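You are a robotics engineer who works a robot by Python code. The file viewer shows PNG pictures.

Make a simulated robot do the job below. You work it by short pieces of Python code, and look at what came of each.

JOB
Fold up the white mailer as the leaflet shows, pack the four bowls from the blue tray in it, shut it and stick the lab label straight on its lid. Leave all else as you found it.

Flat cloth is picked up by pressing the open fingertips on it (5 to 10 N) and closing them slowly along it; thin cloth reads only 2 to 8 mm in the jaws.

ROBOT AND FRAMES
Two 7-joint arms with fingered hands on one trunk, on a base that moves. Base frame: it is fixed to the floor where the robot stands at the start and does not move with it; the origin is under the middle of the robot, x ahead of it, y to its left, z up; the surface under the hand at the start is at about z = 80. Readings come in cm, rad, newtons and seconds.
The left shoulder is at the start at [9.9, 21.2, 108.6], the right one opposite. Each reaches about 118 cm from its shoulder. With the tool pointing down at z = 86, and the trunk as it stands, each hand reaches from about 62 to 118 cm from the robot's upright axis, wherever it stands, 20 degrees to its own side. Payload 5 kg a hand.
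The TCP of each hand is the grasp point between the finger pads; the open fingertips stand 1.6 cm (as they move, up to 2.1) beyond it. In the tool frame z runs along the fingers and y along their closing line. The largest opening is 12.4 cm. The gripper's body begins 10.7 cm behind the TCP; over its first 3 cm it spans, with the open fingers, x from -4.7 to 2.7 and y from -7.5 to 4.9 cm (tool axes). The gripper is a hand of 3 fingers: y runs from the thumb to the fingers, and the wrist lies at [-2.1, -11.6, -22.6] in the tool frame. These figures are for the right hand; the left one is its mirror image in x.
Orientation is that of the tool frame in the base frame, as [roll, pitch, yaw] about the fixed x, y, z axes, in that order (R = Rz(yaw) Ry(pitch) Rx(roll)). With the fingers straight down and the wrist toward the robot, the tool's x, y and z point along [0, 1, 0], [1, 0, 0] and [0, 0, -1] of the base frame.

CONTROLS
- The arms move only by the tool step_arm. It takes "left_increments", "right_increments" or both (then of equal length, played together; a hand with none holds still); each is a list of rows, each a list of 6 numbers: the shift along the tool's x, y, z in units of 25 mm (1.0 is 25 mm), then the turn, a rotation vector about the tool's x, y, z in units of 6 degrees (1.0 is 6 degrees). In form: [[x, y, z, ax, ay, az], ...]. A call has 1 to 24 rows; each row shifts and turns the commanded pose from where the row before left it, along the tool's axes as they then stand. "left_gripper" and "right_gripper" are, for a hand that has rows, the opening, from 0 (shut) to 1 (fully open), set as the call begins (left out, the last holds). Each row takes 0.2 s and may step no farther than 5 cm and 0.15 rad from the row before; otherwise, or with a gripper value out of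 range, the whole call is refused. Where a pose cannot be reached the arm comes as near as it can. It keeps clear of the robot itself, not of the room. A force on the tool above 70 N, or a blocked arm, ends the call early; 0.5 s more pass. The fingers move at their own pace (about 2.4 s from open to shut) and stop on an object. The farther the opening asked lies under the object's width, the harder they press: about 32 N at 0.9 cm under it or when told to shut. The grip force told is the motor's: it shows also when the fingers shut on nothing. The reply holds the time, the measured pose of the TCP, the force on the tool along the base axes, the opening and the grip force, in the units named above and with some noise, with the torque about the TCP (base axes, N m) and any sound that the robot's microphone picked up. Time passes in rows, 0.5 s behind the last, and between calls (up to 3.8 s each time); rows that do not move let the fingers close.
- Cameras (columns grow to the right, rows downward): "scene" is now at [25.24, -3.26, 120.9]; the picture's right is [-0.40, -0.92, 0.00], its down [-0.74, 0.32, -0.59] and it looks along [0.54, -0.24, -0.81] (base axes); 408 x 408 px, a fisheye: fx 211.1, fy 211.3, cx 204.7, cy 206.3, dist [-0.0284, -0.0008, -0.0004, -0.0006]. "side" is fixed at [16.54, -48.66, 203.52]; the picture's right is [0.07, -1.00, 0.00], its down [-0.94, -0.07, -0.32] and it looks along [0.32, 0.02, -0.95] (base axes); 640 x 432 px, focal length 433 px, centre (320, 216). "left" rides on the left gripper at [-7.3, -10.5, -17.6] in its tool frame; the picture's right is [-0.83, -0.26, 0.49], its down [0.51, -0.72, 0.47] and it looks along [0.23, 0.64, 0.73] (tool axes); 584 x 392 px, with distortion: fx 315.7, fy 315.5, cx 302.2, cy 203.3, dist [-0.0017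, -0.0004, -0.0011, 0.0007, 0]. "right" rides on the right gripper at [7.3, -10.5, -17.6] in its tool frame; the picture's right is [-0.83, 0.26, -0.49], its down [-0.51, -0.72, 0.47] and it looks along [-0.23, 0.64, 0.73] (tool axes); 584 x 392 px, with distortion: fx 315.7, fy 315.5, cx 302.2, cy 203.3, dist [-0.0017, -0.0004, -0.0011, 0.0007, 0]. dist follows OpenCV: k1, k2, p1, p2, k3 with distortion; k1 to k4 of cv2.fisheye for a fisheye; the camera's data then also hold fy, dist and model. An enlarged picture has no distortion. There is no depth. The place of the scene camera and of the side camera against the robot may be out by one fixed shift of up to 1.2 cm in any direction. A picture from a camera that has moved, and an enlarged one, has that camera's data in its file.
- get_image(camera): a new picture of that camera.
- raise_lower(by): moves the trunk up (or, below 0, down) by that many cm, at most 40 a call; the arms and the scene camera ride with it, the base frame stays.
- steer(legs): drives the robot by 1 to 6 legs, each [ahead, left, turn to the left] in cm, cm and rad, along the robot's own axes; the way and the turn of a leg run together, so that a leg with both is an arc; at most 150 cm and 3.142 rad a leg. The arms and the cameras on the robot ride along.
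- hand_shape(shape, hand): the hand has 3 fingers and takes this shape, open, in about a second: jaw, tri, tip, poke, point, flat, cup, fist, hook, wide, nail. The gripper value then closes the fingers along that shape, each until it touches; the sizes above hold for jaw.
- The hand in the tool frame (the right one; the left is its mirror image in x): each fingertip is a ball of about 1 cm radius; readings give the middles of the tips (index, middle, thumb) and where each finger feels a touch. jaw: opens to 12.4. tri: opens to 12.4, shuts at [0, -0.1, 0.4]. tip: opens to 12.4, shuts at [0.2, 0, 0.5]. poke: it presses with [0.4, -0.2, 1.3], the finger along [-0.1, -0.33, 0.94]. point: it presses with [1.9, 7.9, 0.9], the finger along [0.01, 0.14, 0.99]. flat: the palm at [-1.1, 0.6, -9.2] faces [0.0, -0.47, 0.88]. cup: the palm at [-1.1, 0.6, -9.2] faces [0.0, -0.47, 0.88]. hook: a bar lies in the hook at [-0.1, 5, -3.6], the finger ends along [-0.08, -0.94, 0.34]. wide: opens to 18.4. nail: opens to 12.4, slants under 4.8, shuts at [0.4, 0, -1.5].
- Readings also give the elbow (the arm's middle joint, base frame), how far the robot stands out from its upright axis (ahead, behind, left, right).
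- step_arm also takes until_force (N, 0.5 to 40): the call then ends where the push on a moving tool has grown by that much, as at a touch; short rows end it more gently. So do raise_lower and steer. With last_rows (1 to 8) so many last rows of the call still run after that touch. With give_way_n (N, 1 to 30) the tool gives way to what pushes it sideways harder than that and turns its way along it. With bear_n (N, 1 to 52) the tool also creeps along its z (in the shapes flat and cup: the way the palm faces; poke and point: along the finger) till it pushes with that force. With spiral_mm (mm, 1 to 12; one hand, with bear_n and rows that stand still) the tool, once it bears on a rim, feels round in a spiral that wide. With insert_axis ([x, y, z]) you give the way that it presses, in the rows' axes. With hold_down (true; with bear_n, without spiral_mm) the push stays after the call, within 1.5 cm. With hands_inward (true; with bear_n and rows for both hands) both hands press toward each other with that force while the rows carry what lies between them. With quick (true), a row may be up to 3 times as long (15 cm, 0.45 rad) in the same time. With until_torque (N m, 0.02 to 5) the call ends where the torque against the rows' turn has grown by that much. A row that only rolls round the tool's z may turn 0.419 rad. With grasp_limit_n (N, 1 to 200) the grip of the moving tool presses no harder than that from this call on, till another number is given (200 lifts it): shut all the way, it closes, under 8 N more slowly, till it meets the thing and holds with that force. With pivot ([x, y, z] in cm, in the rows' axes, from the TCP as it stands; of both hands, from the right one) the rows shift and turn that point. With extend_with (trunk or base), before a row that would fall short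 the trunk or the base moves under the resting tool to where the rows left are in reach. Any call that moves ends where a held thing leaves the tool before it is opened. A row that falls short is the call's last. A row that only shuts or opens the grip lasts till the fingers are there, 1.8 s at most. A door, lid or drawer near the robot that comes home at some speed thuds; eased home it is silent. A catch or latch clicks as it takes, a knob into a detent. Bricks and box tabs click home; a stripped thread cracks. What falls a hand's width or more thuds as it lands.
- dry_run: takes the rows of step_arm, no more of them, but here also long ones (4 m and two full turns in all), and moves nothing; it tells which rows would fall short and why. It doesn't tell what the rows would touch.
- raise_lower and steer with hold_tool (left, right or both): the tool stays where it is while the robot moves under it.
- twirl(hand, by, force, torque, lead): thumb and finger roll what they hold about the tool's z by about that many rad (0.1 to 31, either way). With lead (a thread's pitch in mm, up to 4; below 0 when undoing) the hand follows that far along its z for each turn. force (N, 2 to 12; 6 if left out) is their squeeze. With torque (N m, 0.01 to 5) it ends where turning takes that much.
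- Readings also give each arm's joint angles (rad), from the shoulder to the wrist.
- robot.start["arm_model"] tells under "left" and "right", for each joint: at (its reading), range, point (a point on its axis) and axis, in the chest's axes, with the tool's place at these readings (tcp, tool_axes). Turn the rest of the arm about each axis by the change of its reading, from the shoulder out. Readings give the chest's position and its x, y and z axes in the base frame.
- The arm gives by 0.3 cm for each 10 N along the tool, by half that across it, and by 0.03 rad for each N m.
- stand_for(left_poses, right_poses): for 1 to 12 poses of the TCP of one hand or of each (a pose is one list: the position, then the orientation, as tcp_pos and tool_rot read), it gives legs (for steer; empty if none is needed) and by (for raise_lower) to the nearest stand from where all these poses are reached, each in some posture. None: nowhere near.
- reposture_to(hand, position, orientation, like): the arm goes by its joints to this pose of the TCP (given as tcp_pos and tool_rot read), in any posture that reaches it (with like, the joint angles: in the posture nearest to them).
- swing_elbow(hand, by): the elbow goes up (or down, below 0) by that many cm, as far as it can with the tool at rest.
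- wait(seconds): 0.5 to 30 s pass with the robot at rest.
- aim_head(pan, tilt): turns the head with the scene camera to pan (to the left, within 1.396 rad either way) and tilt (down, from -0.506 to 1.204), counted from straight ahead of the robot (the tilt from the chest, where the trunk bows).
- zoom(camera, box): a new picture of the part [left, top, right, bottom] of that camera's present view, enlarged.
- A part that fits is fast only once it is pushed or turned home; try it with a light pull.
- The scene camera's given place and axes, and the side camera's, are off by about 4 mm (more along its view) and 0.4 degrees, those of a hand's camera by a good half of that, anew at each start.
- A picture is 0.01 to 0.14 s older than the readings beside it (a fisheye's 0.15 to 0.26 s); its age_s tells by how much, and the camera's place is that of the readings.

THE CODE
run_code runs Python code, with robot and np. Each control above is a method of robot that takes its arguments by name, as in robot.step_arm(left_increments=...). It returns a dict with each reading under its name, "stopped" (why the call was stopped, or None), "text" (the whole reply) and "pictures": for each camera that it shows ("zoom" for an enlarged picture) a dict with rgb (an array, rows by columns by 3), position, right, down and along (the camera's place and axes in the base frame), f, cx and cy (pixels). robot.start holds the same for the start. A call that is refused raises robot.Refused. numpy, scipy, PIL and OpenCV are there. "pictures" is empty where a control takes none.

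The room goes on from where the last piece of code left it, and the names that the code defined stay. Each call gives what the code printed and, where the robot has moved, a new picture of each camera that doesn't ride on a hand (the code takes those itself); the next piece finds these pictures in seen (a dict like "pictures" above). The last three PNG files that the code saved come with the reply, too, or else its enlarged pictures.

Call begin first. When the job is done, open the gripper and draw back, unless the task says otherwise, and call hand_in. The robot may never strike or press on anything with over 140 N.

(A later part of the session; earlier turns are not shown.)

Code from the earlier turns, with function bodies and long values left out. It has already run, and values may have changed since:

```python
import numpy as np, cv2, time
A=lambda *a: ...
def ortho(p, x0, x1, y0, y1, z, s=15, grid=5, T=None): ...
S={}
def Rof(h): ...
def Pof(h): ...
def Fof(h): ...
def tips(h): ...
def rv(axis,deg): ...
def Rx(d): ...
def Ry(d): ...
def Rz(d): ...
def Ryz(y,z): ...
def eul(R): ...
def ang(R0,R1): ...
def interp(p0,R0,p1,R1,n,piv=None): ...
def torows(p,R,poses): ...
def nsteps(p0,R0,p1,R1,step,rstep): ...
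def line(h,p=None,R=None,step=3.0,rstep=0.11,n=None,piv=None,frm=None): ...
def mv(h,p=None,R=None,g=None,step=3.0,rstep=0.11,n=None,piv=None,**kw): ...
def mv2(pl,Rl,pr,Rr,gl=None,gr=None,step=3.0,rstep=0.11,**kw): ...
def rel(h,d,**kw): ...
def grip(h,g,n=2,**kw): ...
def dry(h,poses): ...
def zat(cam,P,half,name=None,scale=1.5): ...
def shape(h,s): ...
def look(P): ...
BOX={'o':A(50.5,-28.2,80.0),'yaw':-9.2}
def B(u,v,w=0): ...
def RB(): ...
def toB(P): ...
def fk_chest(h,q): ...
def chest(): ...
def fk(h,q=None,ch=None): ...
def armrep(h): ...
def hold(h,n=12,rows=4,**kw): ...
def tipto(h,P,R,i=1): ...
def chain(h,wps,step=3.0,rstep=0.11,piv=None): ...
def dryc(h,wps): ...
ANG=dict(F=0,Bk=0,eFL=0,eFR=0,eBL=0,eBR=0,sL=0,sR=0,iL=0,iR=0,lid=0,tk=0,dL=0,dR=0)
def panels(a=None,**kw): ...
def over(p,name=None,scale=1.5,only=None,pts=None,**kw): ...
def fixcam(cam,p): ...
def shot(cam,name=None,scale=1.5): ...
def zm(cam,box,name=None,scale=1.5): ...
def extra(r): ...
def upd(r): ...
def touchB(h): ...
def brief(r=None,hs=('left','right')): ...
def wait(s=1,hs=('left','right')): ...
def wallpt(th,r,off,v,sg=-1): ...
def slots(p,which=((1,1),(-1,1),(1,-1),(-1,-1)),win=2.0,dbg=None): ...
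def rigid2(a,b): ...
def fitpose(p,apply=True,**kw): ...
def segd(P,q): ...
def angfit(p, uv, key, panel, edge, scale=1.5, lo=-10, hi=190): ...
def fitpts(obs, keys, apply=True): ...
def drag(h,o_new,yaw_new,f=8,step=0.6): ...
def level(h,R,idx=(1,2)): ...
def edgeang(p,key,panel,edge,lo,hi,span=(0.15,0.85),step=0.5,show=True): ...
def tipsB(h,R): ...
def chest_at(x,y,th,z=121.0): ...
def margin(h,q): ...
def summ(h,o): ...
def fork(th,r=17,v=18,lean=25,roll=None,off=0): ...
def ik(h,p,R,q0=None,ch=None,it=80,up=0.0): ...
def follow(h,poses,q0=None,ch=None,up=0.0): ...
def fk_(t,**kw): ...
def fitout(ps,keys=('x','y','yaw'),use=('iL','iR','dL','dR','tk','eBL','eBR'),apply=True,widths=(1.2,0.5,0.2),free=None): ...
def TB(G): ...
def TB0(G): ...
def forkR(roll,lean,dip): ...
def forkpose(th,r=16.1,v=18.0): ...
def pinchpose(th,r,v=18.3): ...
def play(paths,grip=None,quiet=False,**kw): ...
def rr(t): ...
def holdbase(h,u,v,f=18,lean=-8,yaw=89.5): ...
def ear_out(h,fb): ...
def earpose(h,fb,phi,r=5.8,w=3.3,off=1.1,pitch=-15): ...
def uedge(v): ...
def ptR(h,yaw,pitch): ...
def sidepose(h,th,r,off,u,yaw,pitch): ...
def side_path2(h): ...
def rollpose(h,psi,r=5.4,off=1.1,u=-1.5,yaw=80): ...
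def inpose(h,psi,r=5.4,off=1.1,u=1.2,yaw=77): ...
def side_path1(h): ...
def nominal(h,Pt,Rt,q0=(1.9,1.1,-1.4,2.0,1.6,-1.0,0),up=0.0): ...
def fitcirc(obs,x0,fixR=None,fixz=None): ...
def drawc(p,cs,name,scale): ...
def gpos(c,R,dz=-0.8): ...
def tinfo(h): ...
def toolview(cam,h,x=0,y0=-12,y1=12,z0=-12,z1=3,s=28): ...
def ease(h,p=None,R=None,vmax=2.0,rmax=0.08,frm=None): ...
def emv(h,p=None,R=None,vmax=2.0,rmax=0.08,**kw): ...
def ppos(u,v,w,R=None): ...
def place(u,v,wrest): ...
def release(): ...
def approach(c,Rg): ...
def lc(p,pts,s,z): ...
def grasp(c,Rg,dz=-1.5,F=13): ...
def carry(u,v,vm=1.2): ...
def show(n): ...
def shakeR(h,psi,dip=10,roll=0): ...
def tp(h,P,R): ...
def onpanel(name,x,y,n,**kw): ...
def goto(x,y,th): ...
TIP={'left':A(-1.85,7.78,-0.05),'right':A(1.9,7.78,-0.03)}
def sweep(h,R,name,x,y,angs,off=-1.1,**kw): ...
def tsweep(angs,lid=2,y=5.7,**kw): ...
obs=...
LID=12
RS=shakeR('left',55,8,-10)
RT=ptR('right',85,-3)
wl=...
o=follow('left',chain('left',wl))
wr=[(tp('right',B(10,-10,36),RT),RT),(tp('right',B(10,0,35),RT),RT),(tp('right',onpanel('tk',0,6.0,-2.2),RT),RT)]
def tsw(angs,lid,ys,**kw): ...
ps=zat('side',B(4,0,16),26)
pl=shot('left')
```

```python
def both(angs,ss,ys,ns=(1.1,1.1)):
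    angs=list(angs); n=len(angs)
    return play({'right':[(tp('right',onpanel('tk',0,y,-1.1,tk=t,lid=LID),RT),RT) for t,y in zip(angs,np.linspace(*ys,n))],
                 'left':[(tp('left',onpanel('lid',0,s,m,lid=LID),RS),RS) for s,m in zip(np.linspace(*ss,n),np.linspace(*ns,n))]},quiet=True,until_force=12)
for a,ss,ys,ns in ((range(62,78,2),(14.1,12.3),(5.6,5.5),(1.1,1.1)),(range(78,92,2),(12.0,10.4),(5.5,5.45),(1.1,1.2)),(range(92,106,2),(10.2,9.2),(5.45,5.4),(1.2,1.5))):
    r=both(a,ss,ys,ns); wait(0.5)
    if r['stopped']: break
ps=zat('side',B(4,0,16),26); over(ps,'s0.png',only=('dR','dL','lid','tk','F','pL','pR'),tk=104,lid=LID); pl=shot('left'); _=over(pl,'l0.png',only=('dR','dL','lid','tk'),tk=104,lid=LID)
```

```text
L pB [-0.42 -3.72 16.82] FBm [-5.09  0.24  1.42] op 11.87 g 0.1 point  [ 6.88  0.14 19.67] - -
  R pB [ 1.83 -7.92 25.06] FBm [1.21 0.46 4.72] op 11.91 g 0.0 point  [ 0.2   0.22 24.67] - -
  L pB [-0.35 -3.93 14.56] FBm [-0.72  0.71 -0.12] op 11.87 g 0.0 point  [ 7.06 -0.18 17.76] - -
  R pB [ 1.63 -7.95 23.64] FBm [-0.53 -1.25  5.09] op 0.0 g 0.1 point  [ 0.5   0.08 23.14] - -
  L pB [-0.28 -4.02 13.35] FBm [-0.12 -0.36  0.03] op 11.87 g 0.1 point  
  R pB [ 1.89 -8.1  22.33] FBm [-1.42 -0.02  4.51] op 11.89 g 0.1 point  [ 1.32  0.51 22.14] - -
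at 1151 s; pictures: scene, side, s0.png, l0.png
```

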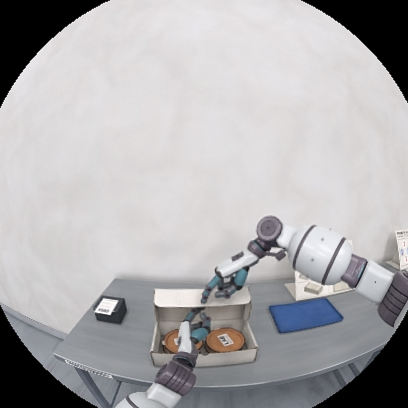

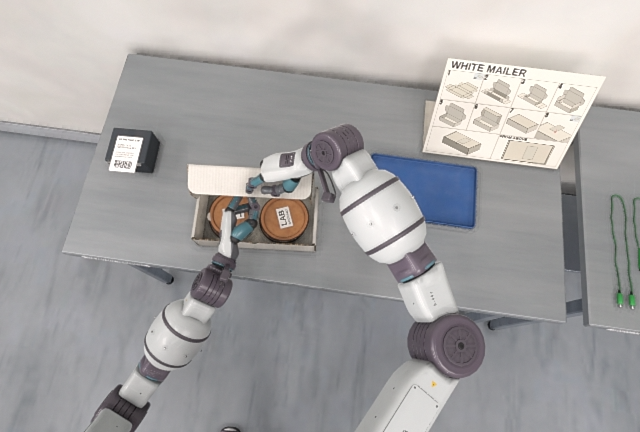

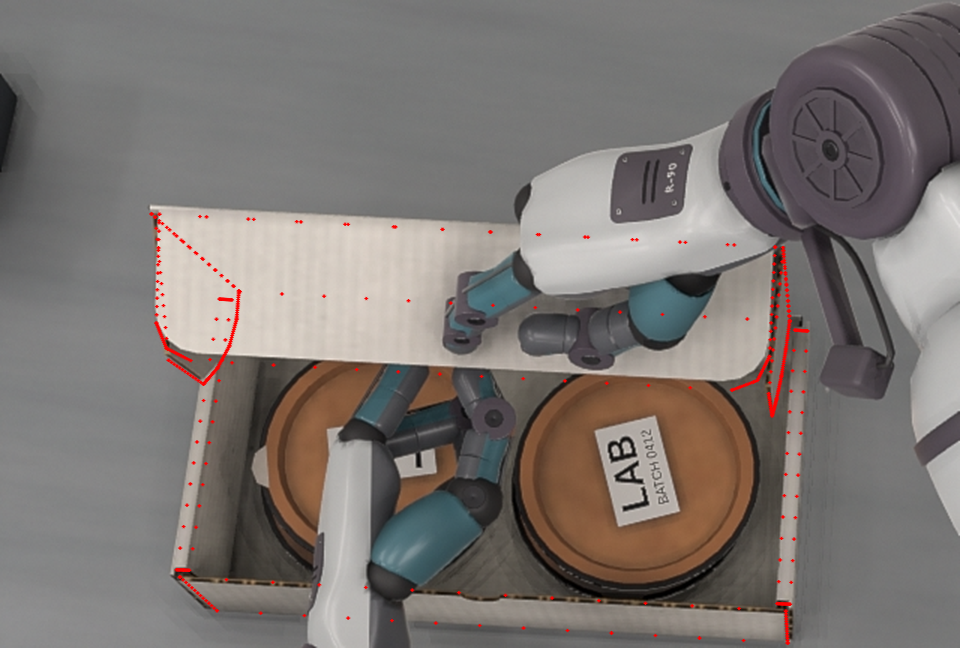

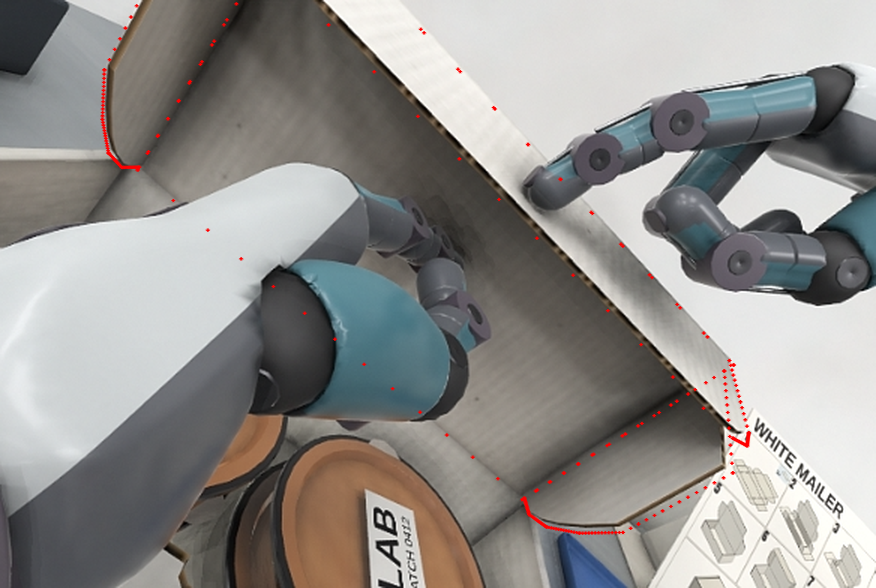

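```python
r=play({'left':chain('left',[(tp('left',B(-2,3,16.5),RS),RS),(tp('left',B(-12,6,17.5),RS),RS)],step=2)},quiet=True)
r=tsw(range(100,40,-5),10,(5.4,5.7)); wait(0.5)
RBp=ptR('left',35,-35)
r=play({'right':chain('right',[(tp('right',B(6,-3,33),RT),RT),(tp('right',B(12,-6,30),RT),RT)]),'left':chain('left',[(tp('left',B(-17,8,20),RBp),RBp)])},quiet=True); armrep('left')
ps=zat('side',B(2,0,14),26,'s0.png'); pc=zat('scene',B(2,0,14),24,'c0.png'); pl=shot('left','l0.png')
```

```text
L pB [-18.34   2.32  14.35] FBm [-0.08  0.14  0.08] op 11.87 g 0.1 point  
  R pB [ 3.96 -7.8  27.58] FBm [ 0.48 -0.22 -0.15] op 11.89 g 0.1 point  
  > left hand out of reach, approached as far as the arm can: row 12 (row 12: joint 4 at its end (1 is at the shoulder); short by 0.9 cm and 0.105 rad)
left q [ 0.86  1.09 -0.71  2.51  0.04 -0.73  1.3 ] elbow [-3.31 37.12 97.87] wrist [ 15.8   -2.36 104.18] fk err [-0.1   0.03  0.  ]
at 1160 s; pictures: scene, side, s0.png, c0.png, l0.png
```

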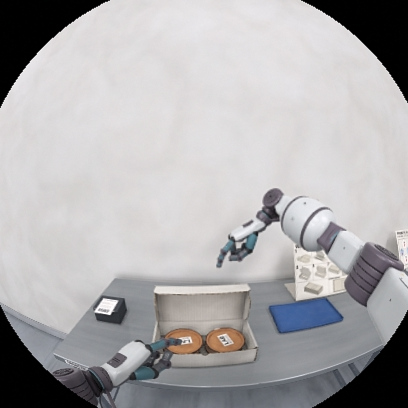

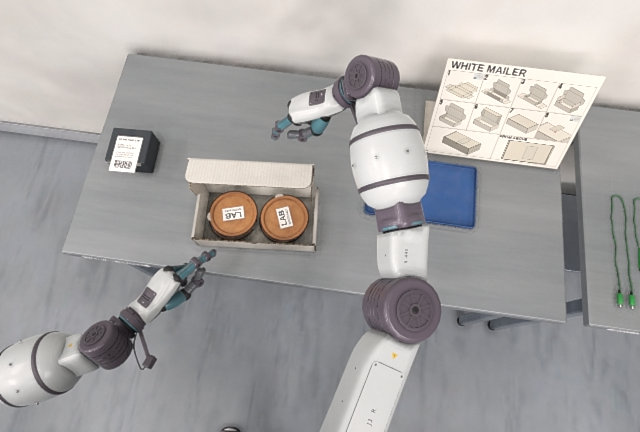

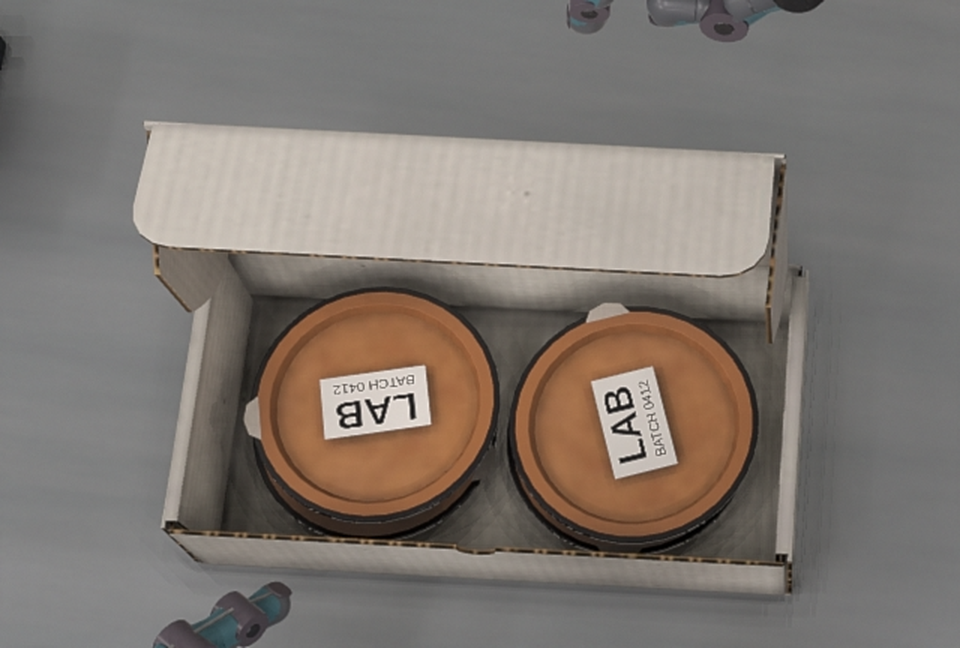

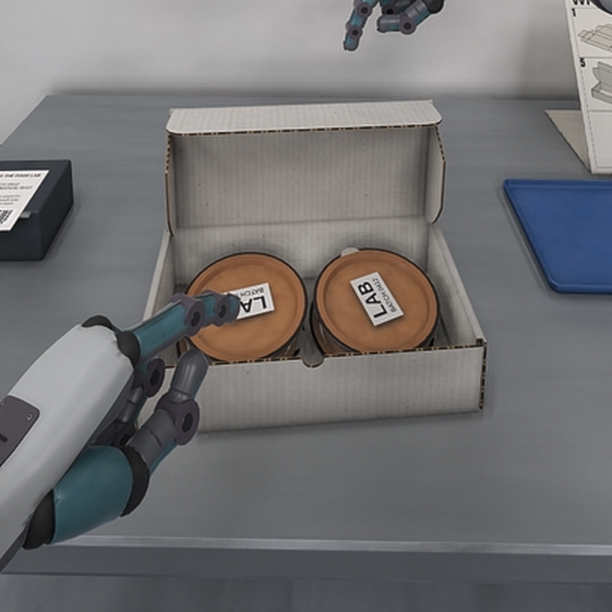

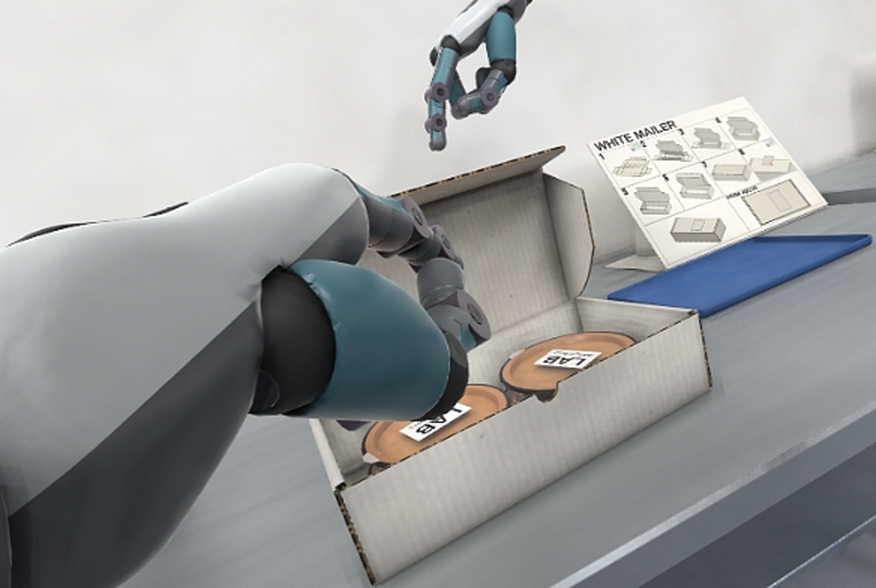

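```python
ANG['tk']=68
obs=[(ps,1.5,'F',2,165,527),(ps,1.5,'F',3,788,563),(ps,1.5,'dL',5,157,274),(ps,1.5,'dL',4,191,310),(ps,1.5,'dR',6,781,166),(ps,1.5,'dR',5,770,310),(ps,1.5,'dR',4,771,341),
(ps,1.5,'tk',(4,5),300,253),(ps,1.5,'tk',(4,5),650,272),(ps,1.5,'lid',2,147,124),(ps,1.5,'lid',3,784,158),(ps,1.5,'base',(1,2),270,297),(ps,1.5,'base',(3,0),300,567),(ps,1.5,'base',(3,0),700,588),
(pl,1.5,'tk',(4,5),480,168),(pl,1.5,'dR',5,586,192),(pl,1.5,'dR',0,574,298),(pl,1.5,'F',3,697,312)]
fitpts(obs,('x','y','yaw','F','Bk','lid','tk','dL','dR'))
def lidang(el): return 180-ANG['Bk']-el
def pA(el,s=14.2,v=-3.0,n=-1.1): return onpanel('lid',v,s,n,lid=lidang(el))
def pB_(el,tk,r=5.2,v=0,n=-1.1): return onpanel('tk',v,r,n,lid=lidang(el),tk=tk)
def edge(el,tk): return toB(onpanel('tk',0,7.3,0,lid=lidang(el),tk=tk))
for el,tk in ((32,68),(32,90),(30,103),(26,103),(23,103),(20,101)): print(el,tk,'edge',edge(el,tk),'B',toB(pB_(el,tk)),'A',toB(pA(el)))
print(toB(onpanel('F',0,7.75,0)))
for yaw,pitch in ((35,-35),(55,-35),(65,-25),(55,-20),(45,-20)):
    R=ptR('left',yaw,pitch); o=follow('left',chain('left',[(tp('left',B(-14,0,14),R),R),(tp('left',pB_(23,103),R),R)])); print(yaw,pitch,summ('left',o[-3:]),o[-3][0],toB(o[-1][3][5]))
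o=follow('right',[(tp('right',pA(el),RT),RT) for el in range(95,-5,-10)]); print(summ('right',o),o[0][0],o[-1][0])
```

```text
res [ 0.31  0.03 -0.21  0.12 -0.01  0.01  0.01  0.02  0.23 -0.05  0.02  0.03  0.11  0.22  0.05  0.13  0.07  0.    0.06  0.14  0.15 -0.01  0.21 -0.1  -0.33 -0.43
 -0.58 -0.01 -0.1  -0.14]
{'o': array([ 54.3 , -28.48,  80.2 ]), 'yaw': np.float64(0.621644590209333), 'tilt': 0, 'ue': -3.3} {'F': 88.9, 'Bk': 84.6, 'lid': 9.6, 'tk': 73.8, 'dL': 94.4, 'dR': 92.8}
32 68 edge [-10.68   0.    12.12] B [-9.63  0.   14.24] A [-2.33 -3.   16.17]
32 90 edge [-8.65  0.   10.22] B [-8.47  0.   12.58] A [-2.33 -3.   16.17]
30 103 edge [-7.21 -0.    8.93] B [-7.65 -0.   11.26] A [-2.62 -3.   15.77]
26 103 edge [-7.25  0.    7.79] B [-7.85  0.   10.09] A [-3.15 -3.   14.93]
23 103 edge [-7.23  0.    6.93] B [-7.95  0.    9.19] A [-3.51 -3.   14.28]
20 101 edge [-7.42 -0.    6.11] B [-8.18  0.    8.36] A [-3.84 -3.   13.61]
[-8.55  0.    7.75]
35 -35 err 0.0/0.00 marg 0.17 j4 elbz 93 wrz 97 [ 1.06  0.9  -0.95  2.35  0.06 -0.81  0.94] [-29.23  19.76  16.52]
55 -35 err 0.0/0.00 marg 0.34 j4 elbz 103 wrz 97 [ 1.4   1.06 -1.25  2.18  0.55 -0.31  0.62] [-21.19  25.85  16.52]
65 -25 err 0.0/0.00 marg 0.42 j4 elbz 109 wrz 102 [ 1.73  1.05 -1.48  2.09  1.36 -0.38 -0.07] [-15.77  26.2   21.4 ]
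55 -20 err 0.0/0.00 marg 0.31 j4 elbz 105 wrz 104 [ 1.52  1.02 -1.21  2.2   0.95 -0.67  0.36] [-19.54  23.49  23.72]
45 -20 err 0.0/0.00 marg 0.23 j4 elbz 101 wrz 104 [ 1.38  0.97 -1.09  2.29  0.67 -0.85  0.64] [-23.44  21.12  23.72]
err 0.0/0.00 marg 0.55 j6 elbz 107 wrz 112 [ 1.99  0.4  -1.19  0.84  1.9  -1.45 -1.13] [ 1.71  0.74 -1.17  1.54  1.81 -1.22 -0.88]
at 1160 s; pictures: none, as the robot has not moved
```

```python
ANG.update(Bk=85.5,lid=8.7,tk=72)
RBp=ptR('left',55,-25)
r=play({'right':chain('right',[(tp('right',pA(86,17,n=-2.6),RT),RT),(tp('right',pA(86,14.2,n=-2.0),RT),RT)],step=1.5),'left':chain('left',[(tp('left',B(-17,6,19),RBp),RBp)])},quiet=True); armrep('left')
def lsw(els,**kw): return play({'right':[(tp('right',pA(e),RT),RT) for e in els]},quiet=True,**kw)
for els in (range(88,68,-3),range(68,54,-2),range(54,42,-2),range(42,32,-2)):
    r=lsw(els,until_force=6); wait(0.5,('right',))
    if r['stopped']: break
ps=zat('side',B(0,0,10),24); over(ps,'s0.png',only=('dR','dL','lid','tk','F','pL','pR'),lid=lidang(34)); pc=zat('scene',B(0,0,10),22,'c0.png'); pl=shot('left'); _=over(pl,'l0.png',only=('lid','tk','F'),lid=lidang(34))
```

```text
left q [ 1.48  1.25 -1.12  2.36  1.05 -0.54  0.33] elbow [  2.03  39.91 110.63] wrist [ 24.58   1.78 111.28] fk err [-0.1  -0.09  0.01]
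  R pB [  6.44 -10.94  21.08] FBm [1.16 0.3  0.92] op 11.89 g 0.1 point  - - [ 3.52 -9.86 23.6 ]
  R pB [  3.4  -11.03  19.65] FBm [ 2.81 -0.81  1.43] op 0.0 g 0.1 point  [ 1.54 -2.67 19.49] - -
  R pB [  0.64 -10.74  17.97] FBm [ 2.22 -0.83  1.21] op 0.0 g 0.1 point  [-1.12 -2.26 17.76] - -
  R pB [ -0.95 -10.99  16.2 ] FBm [1.33 1.31 1.86] op 11.89 g 0.1 point  [-2.88 -2.32 15.85] - -
at 1171 s; pictures: scene, side, s0.png, c0.png, l0.png
```

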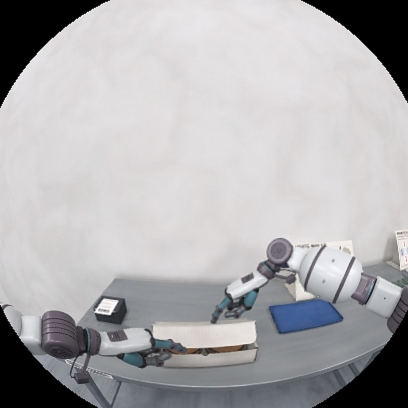

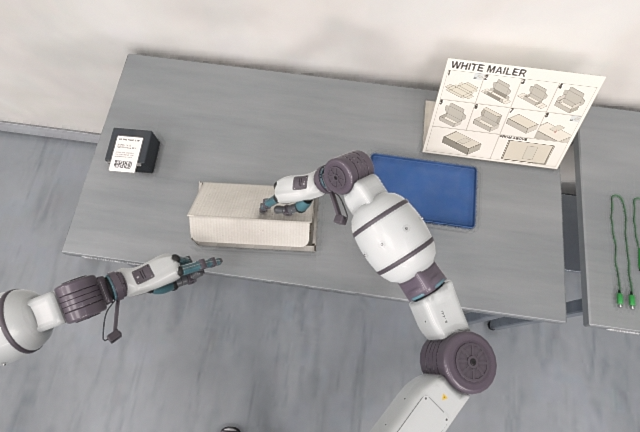

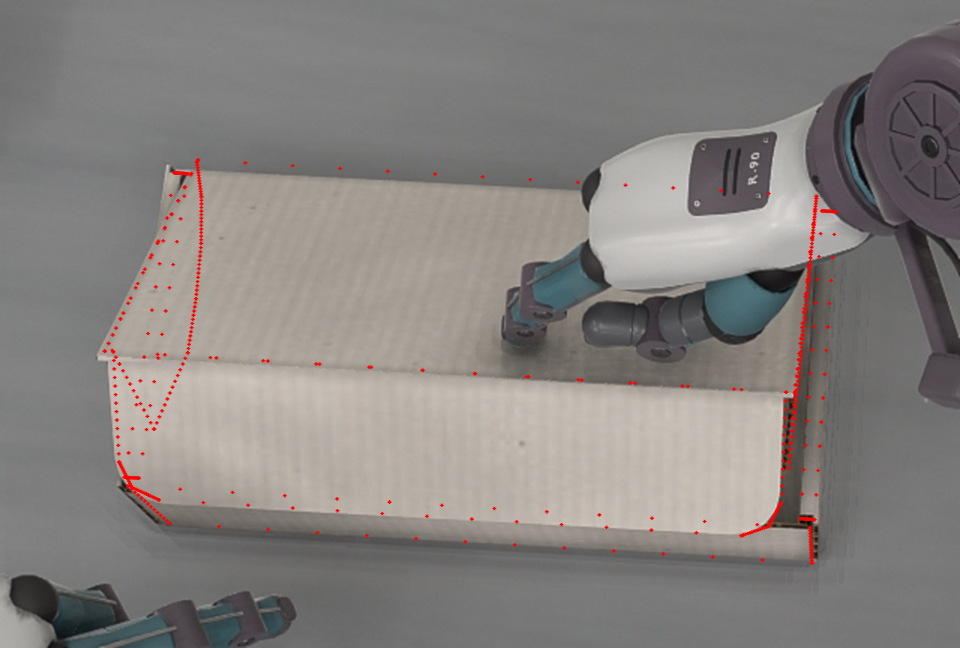

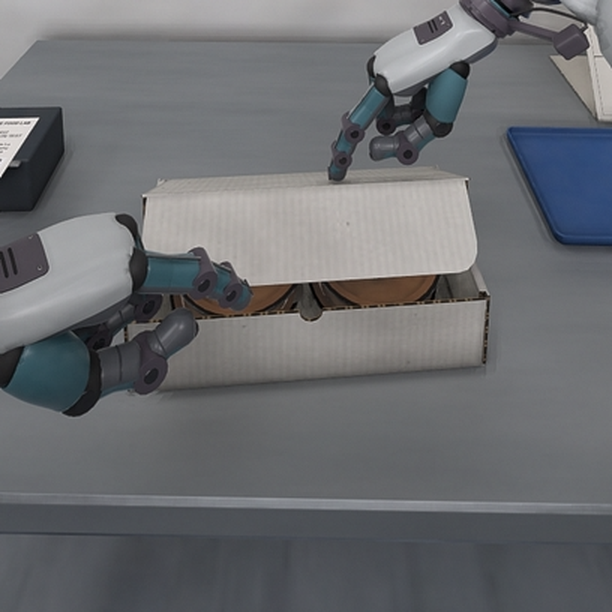

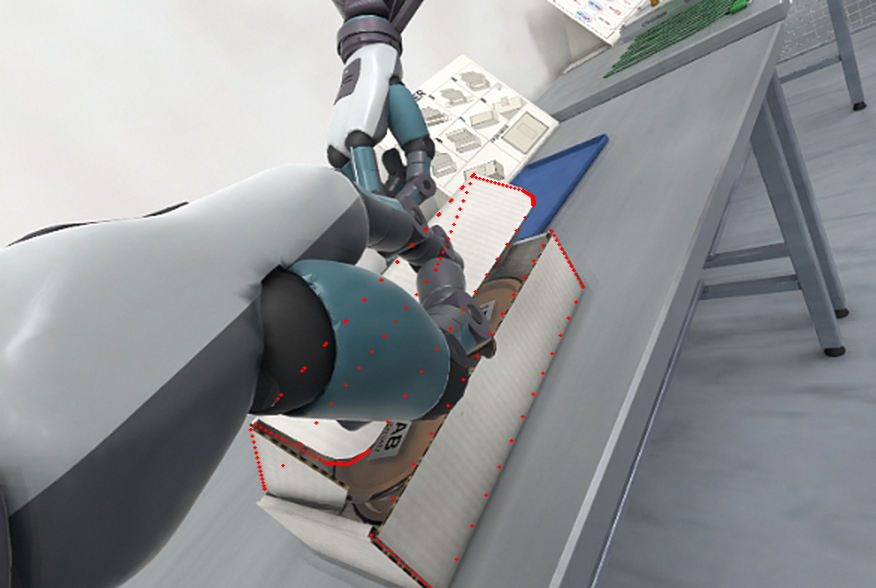

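```python
ANG['lid']=lidang(34)
obs=[(ps,1.5,'lid',(0,1),300,177),(ps,1.5,'lid',(0,1),500,185),(ps,1.5,'lid',2,101,355),(ps,1.5,'lid',3,793,394),(ps,1.5,'tk',(4,5),300,512),(ps,1.5,'tk',(4,5),650,531),(pl,1.5,'tk',(4,5),505,242),(ps,1.5,'F',3,812,528),(ps,1.5,'F',2,121,486)]
fitpts(obs,('x','y','Bk','lid','tk'))
EL=180-ANG['Bk']-ANG['lid']; print('el',EL,'A now',toB(Pof('right')+RT@TIP['right']),'A model',toB(pA(EL)))
def duo(seq,sA=14.6,**kw):
    return play({'right':[(tp('right',pA(e,sA),RT),RT) for e,t,r_ in seq],'left':[(tp('left',pB_(e,t,r_),RBp),RBp) for e,t,r_ in seq]},quiet=True,**kw)
r=play({'left':chain('left',[(tp('left',pB_(EL,72,5.2,n=-3.5),RBp),RBp),(tp('left',pB_(EL,72,5.2,n=-1.6),RBp),RBp)],step=2)},quiet=True)
sA=float(np.dot(toB(Pof('right')+RT@TIP['right'])-panels()[1]['lid'][0],panels()[1]['lid'][2])); print('sA',sA)
for seq in ([(EL-0.3*i,70+2.5*i,5.2) for i in range(8)],[(EL-2.4-0.35*i,90+2*i,5.2) for i in range(8)]):
    r=duo(seq,sA,until_force=9); wait(0.5)
    if r['stopped']: break
e,t,_=seq[-1]; print(e,t,edge(e,t))
ps=zat('side',B(0,0,10),24); over(ps,'s0.png',only=('lid','tk','F','pL','pR'),lid=lidang(e),tk=t); pc=zat('scene',B(-4,0,8),20,'c0.png'); pl=shot('left'); _=over(pl,'l0.png',only=('lid','tk','F'),lid=lidang(e),tk=t)
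```

```text
res [ 0.1  -0.09 -0.07 -0.08 -0.02  0.05 -0.05  0.07  0.02 -0.19  0.01  0.27  0.02]
{'o': array([ 54.25, -28.41,  80.2 ]), 'yaw': np.float64(0.621644590209333), 'tilt': 0, 'ue': -3.3} {'Bk': 89.1, 'lid': 55.3, 'tk': 74.1}
el 35.61387319112112 A now [-2.16 -3.16 16.64] A model [-2.38 -3.   16.91]
sA 13.842191294189236
  L pB [-11.51   6.81  10.16] FBm [-2.09 -0.16  1.2 ] op 0.02 g 0.0 point  [-8.08 -0.74 13.24] - -
  R pB [ -0.99 -10.92  15.77] FBm [0.67 0.08 0.56] op 11.89 g 0.1 point  [-2.76 -2.42 15.29] - -
  L pB [-10.76   6.79   8.02] FBm [-4.45 -0.29  2.15] op 11.89 g 0.2 point  [-7.35 -0.69 10.91] - -
  R pB [ -1.74 -10.77  15.25] FBm [-0.26 -0.25 -0.24] op 11.89 g 0.1 point  
30.763873191121125 104 [-7.68 -0.    9.15]
at 1179 s; pictures: scene, side, s0.png, c0.png, l0.png
```

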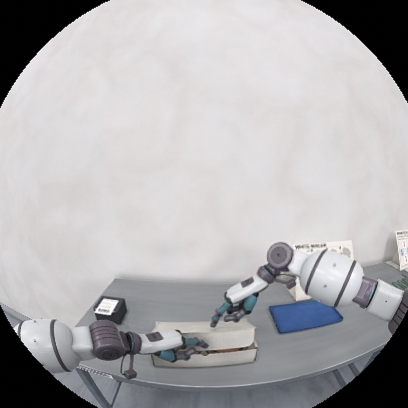

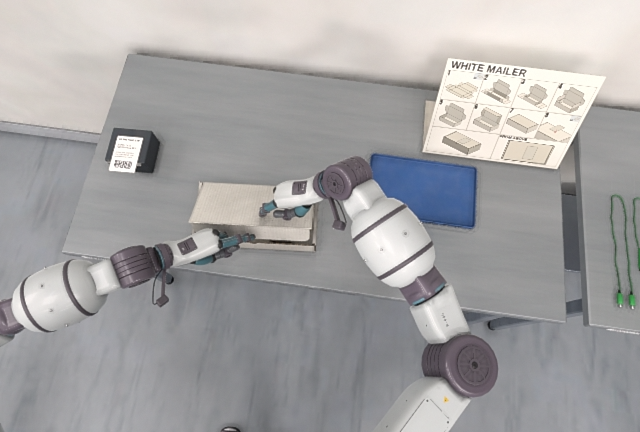

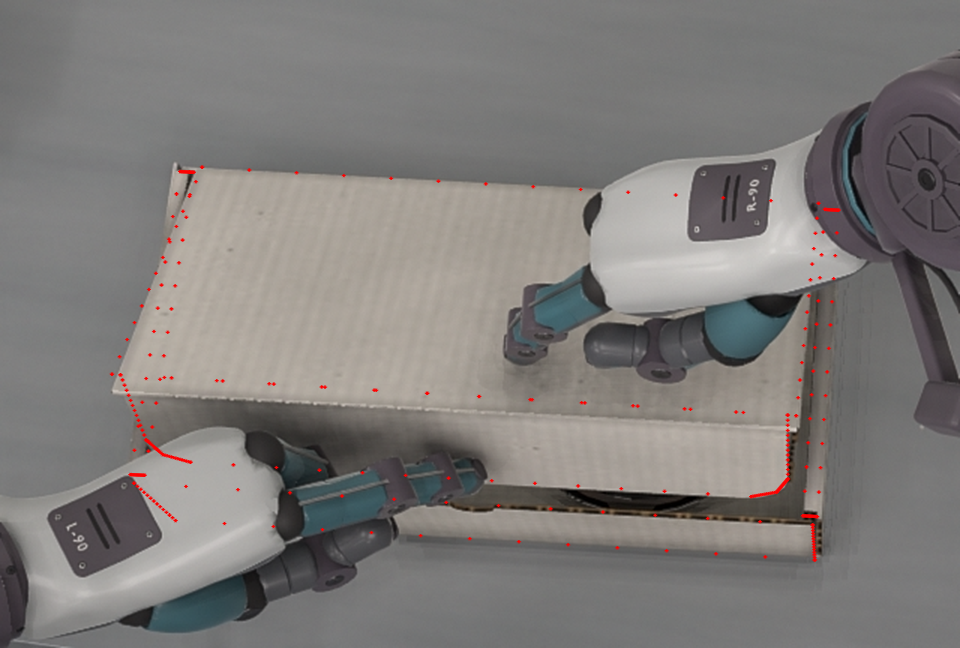

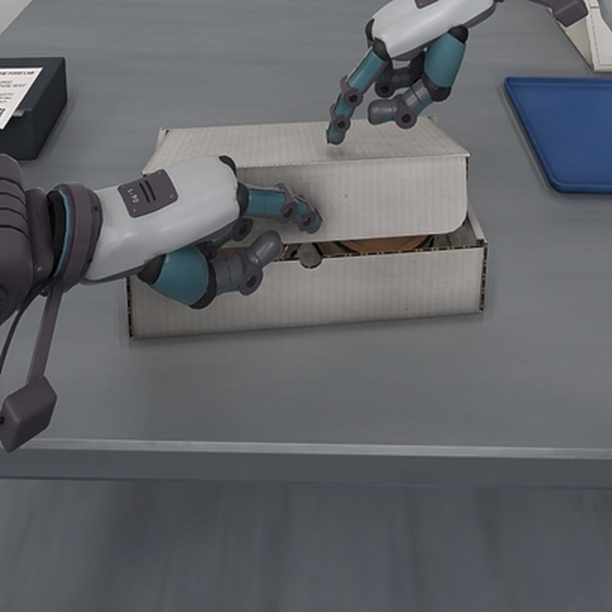

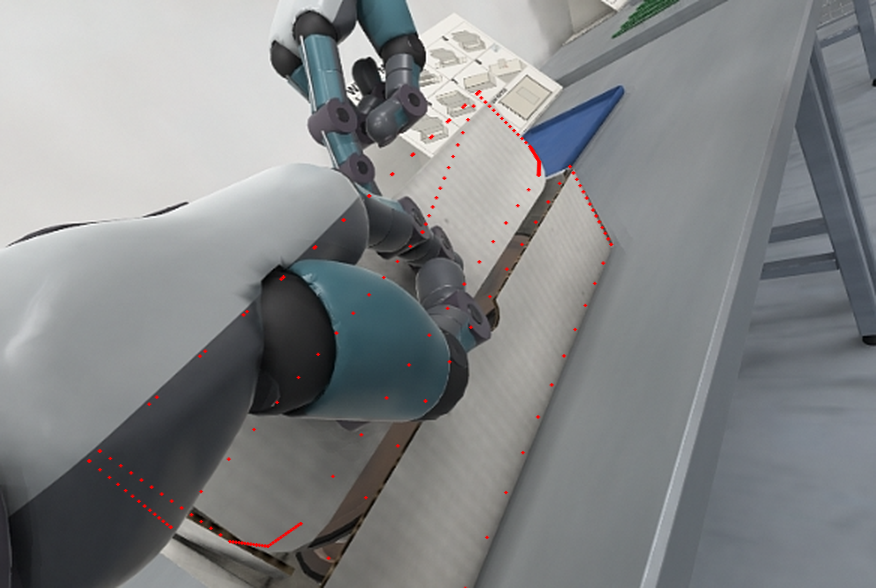

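```python
ANG['lid']=lidang(27.5); ANG['tk']=104
obs=[(ps,1.5,'lid',(0,1),300,172),(ps,1.5,'lid',(0,1),500,184),(ps,1.5,'lid',2,113,390),(ps,1.5,'lid',3,796,430),(ps,1.5,'tk',(4,5),560,489),(ps,1.5,'tk',(4,5),700,496),(pl,1.5,'tk',(4,5),517,232),(pl,1.5,'tk',(4,5),370,470),(ps,1.5,'F',3,817,522),(ps,1.5,'F',(2,3),560,511),(pl,1.5,'F',3,574,167)]
fitpts(obs,('x','y','Bk','lid','tk'))
EL=180-ANG['Bk']-ANG['lid']; print('el',EL,'edge',edge(EL,ANG['tk']),'wall top',toB(onpanel('F',0,7.75,0)))
fr=panels()[1]; pb_=toB(Pof('left')+RBp@TIP['left']); print('B in tk frame',[round(float(np.dot(pb_-fr['tk'][0],a)),2) for a in fr['tk'][1:]],pb_)
print('left tips B',[toB(Pof('left')+Rof('left')@A(t)) for t in S['left_fingertips']])
```

```text
res [ 0.04  0.06  0.2   0.05  0.01  0.11 -0.    0.08  0.01 -0.21 -0.22  0.21 -0.01 -0.27 -0.13]
{'o': array([ 54.16, -28.45,  80.2 ]), 'yaw': np.float64(0.621644590209333), 'tilt': 0, 'ue': -3.3} {'Bk': 87.8, 'lid': 65.6, 'tk': 104.6}
el 26.532457604906682 edge [-7.49  0.    7.93] wall top [-8.55  0.    7.75]
B in tk frame [0.0, 4.08, -1.36] [-8.15  0.   11.35]
left tips B [array([-8.21,  0.04, 11.29]), array([-11.68,  10.61,  13.93]), array([-11.41,   3.94,  12.63])]
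at 1179 s; pictures: none, as the robot has not moved
```

```python
seq=[(EL-0.5*i,104.6-0.25*i) for i in range(1,11)]
print(edge(*seq[-1]),toB(pB_(*seq[-1],4.1,n=-1.36)))
mv('right',tp('right',pA(EL,14.2,n=-1.0),RT),RT,step=0.5,quiet=True)
r=play({'right':[(tp('right',pA(e,14.2,n=-0.95),RT),RT) for e,t in seq],'left':[(tp('left',pB_(e,t,4.1,n=-1.36),RBp),RBp) for e,t in seq]},quiet=True,until_force=6); wait(0.5)
e,t=seq[-1]
ps=zat('side',B(0,0,10),24); over(ps,'s0.png',only=('lid','tk','F','pL','pR'),lid=lidang(e),tk=t); pc=zat('scene',B(-4,0,8),20,'c0.png'); pl=shot('left','l0.png')
```

```text
[-7.76 -0.    6.56] [-8.58 -0.    9.94]
  L pB [-11.13   6.68   6.6 ] FBm [-3.15  0.99 -0.69] op 0.01 g 0.2 point  [-7.56 -0.86  9.54] - -
  R pB [ -2.85 -10.9   13.34] FBm [ 1.17 -0.76  2.61] op 0.02 g 0.0 point  [-4.65 -2.29 13.12] - -
at 1183 s; pictures: scene, side, s0.png, c0.png, l0.png
```

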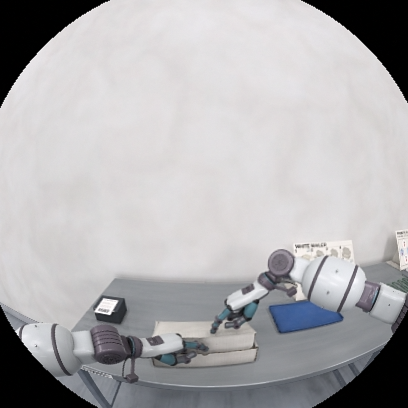

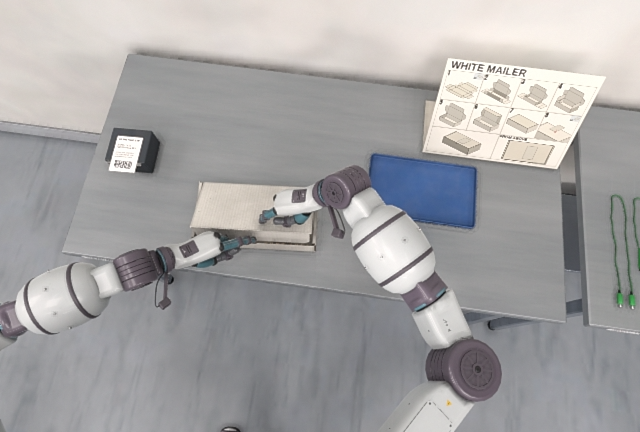

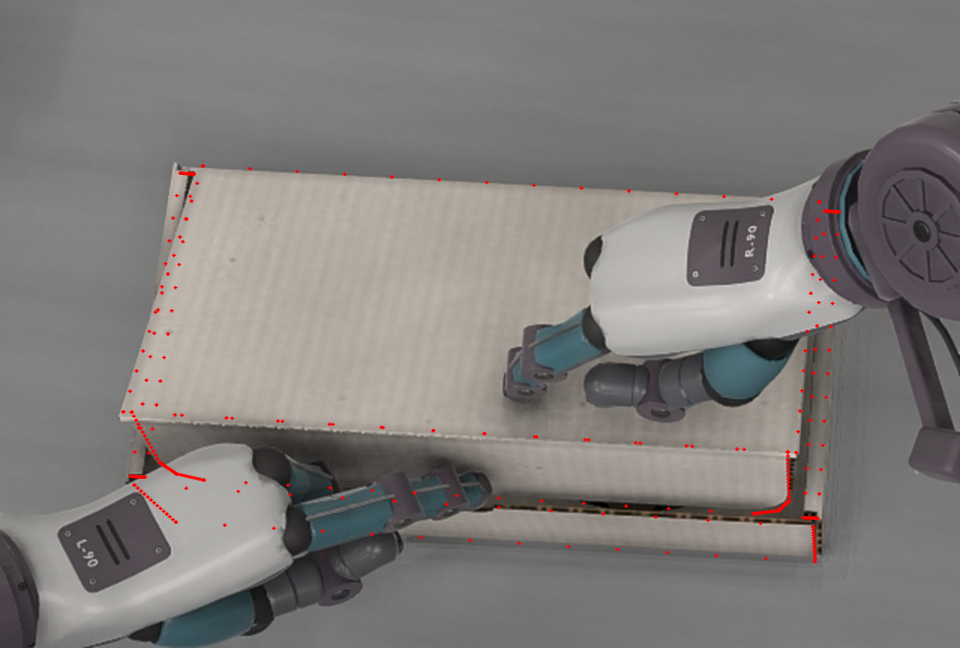

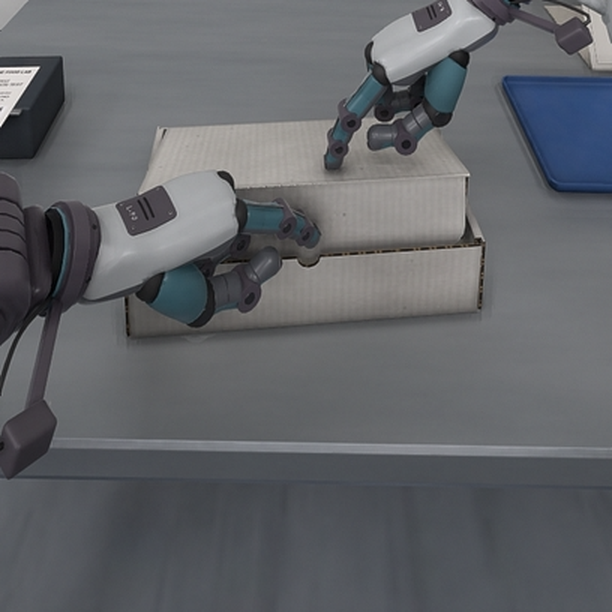

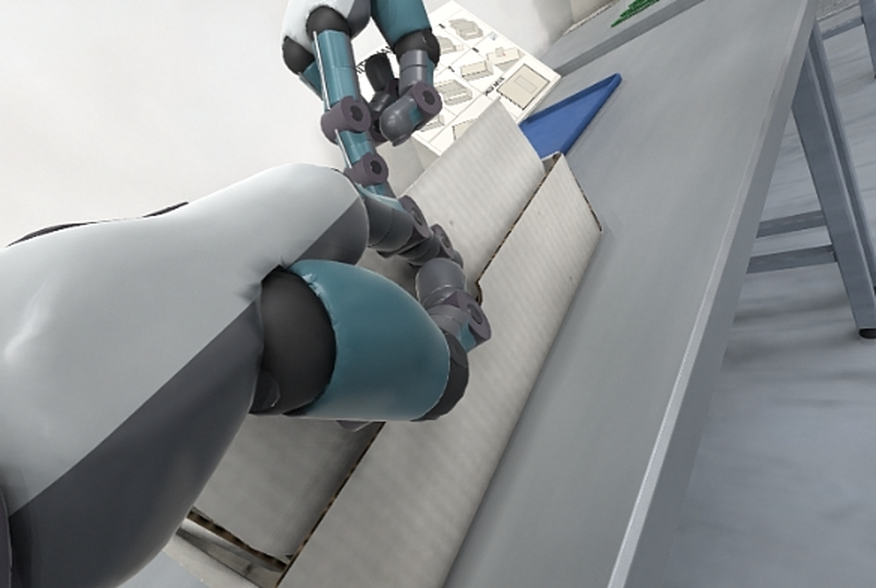

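```python
p0=Pof('left').copy()
r=play({'left':chain('left',[(p0+RB()@A(-1.5,0,0.15),RBp)],step=0.3)},quiet=True); wait(0.5)
r=play({'left':chain('left',[(p0+RB()@A(-5,4,3),RBp)],step=2)},quiet=True)
def lsw(els,s=14.2,**kw): return play({'right':[(tp('right',pA(e,s,n=-0.95),RT),RT) for e in els]},quiet=True,**kw)
for els in (np.arange(21,15.9,-1),np.arange(15,9.9,-1),np.arange(9,3.9,-1)):
    r=lsw(els,until_force=7); wait(0.5,('right',))
    if r['stopped']: break
ps=zat('side',B(0,0,8),22,'s0.png'); pc=zat('scene',B(-4,0,8),20,'c0.png'); pl=shot('left','l0.png')
```

```text
L pB [-12.5    6.81   6.82] FBm [-0.17  0.3  -0.1 ] op 0.01 g 0.1 point  
  R pB [ -2.84 -10.9   13.33] FBm [0.59 0.   2.57] op 0.0 g 0.1 point  [-4.55 -2.49 13.07] - -
  R pB [ -3.47 -10.83  12.08] FBm [1.46 0.16 1.69] op 0.0 g 0.1 point  [-5.1  -2.76 11.67] - -
  R pB [ -4.03 -10.93  10.77] FBm [1.39 0.83 2.16] op 11.88 g 0.1 point  [-5.57 -2.77 10.45] - -
  R pB [ -3.86 -10.83   9.22] FBm [-0.34  0.3   1.96] op 11.88 g 0.1 point  [-5.15 -3.01  8.77] - -
at 1193 s; pictures: scene, side, s0.png, c0.png, l0.png
```

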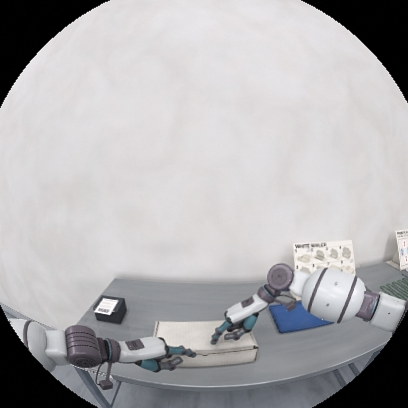

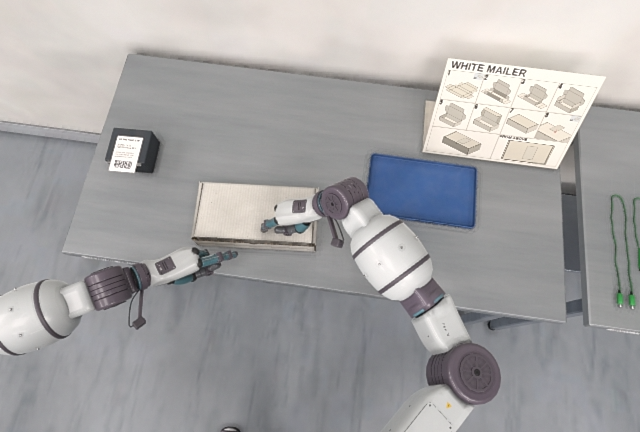

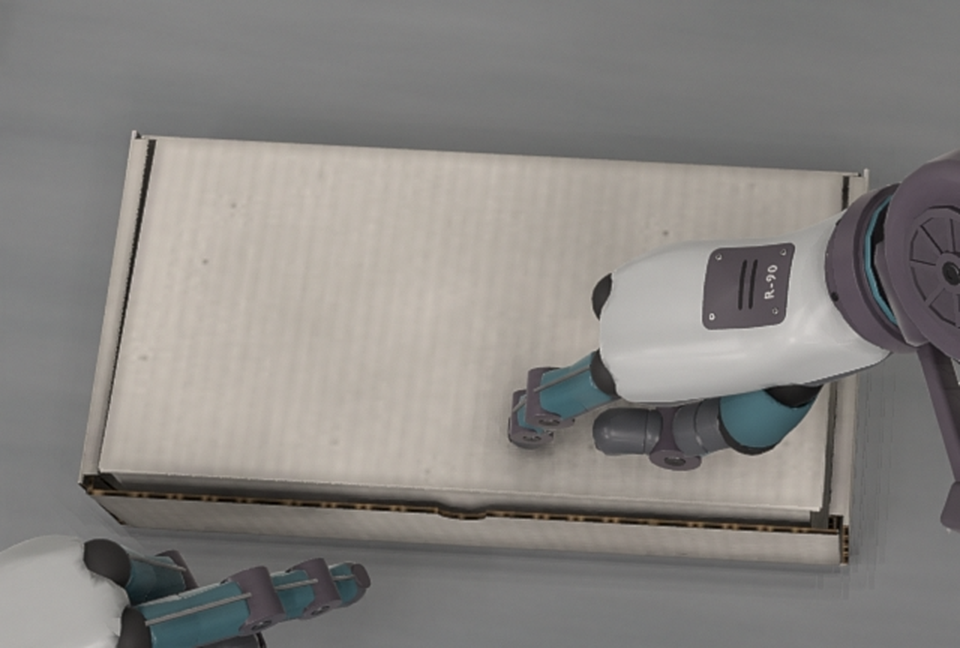

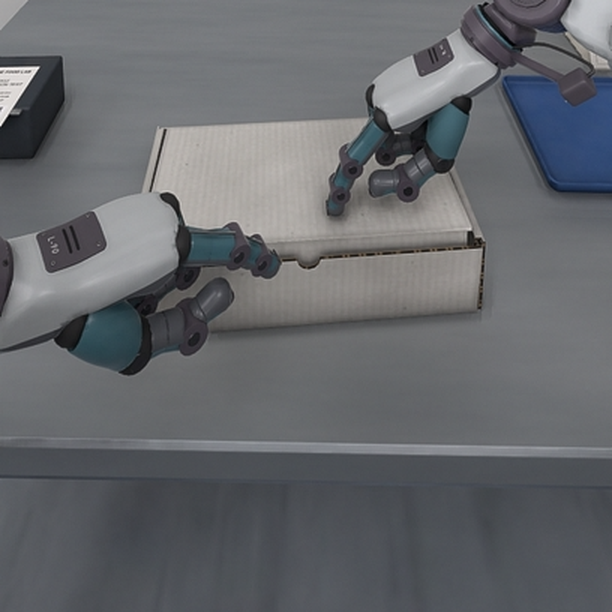

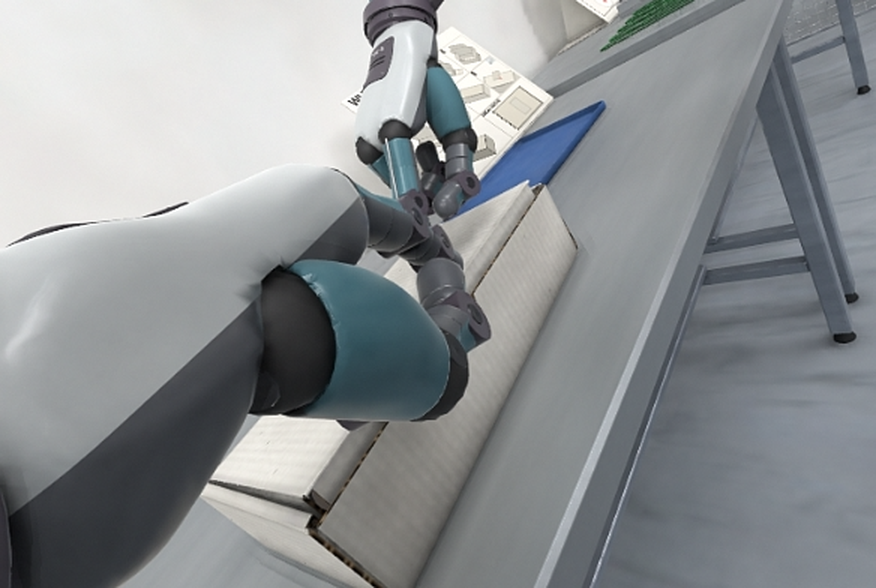

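```python
for els in (np.arange(3.5,0.9,-0.5),np.arange(0.5,-1.1,-0.5),np.arange(-1.5,-3.1,-0.5)):
    r=lsw(els,until_force=5); wait(0.5,('right',))
    if r['stopped'] or Fof('right')[2]>6: break
ps=zat('side',B(0,0,8),22,'s1.png')
p0=Pof('right').copy()
for dz in (0.3,0.6,1.0,1.6,2.4):
    mv('right',p0+[0,0,dz],RT,step=0.3,quiet=True); wait(0.5,('right',))
pc=zat('scene',B(-4,0,8),20,'c0.png'); pl=shot('left','l0.png')
```

```text
R pB [ -4.37 -10.94   8.62] FBm [ 0.33 -0.03  1.36] op 0.02 g 0.1 point  [-5.72 -3.12  8.19] - -
  R pB [ -4.48 -10.85   7.97] FBm [ 0.01 -0.67  1.8 ] op 0.02 g 0.0 point  [-5.73 -2.96  7.58] - -
  R pB [ -4.32 -10.93   7.74] FBm [-1.13 -1.29  5.37] op 0.02 g 0.1 point  [-5.53 -3.03  7.58] - -
  R pB [ -4.25 -11.06   7.89] FBm [-0.9   0.31  2.5 ] op 11.89 g 0.1 point  [-5.45 -3.09  7.5 ] - -
  R pB [ -4.35 -10.99   8.16] FBm [-0.4   0.27  0.06] op 11.89 g 0.0 point  
  R pB [ -4.21 -10.89   8.77] FBm [-0.16 -0.23  0.1 ] op 11.89 g 0.0 point  
  R pB [ -4.27 -10.8    9.28] FBm [ 0.36 -0.03 -0.23] op 11.89 g 0.0 point  
  R pB [ -4.39 -11.03  10.3 ] FBm [ 0.01 -0.69 -0.07] op 11.89 g 0.0 point
at 1205 s; pictures: scene, side, s1.png, c0.png, l0.png
```

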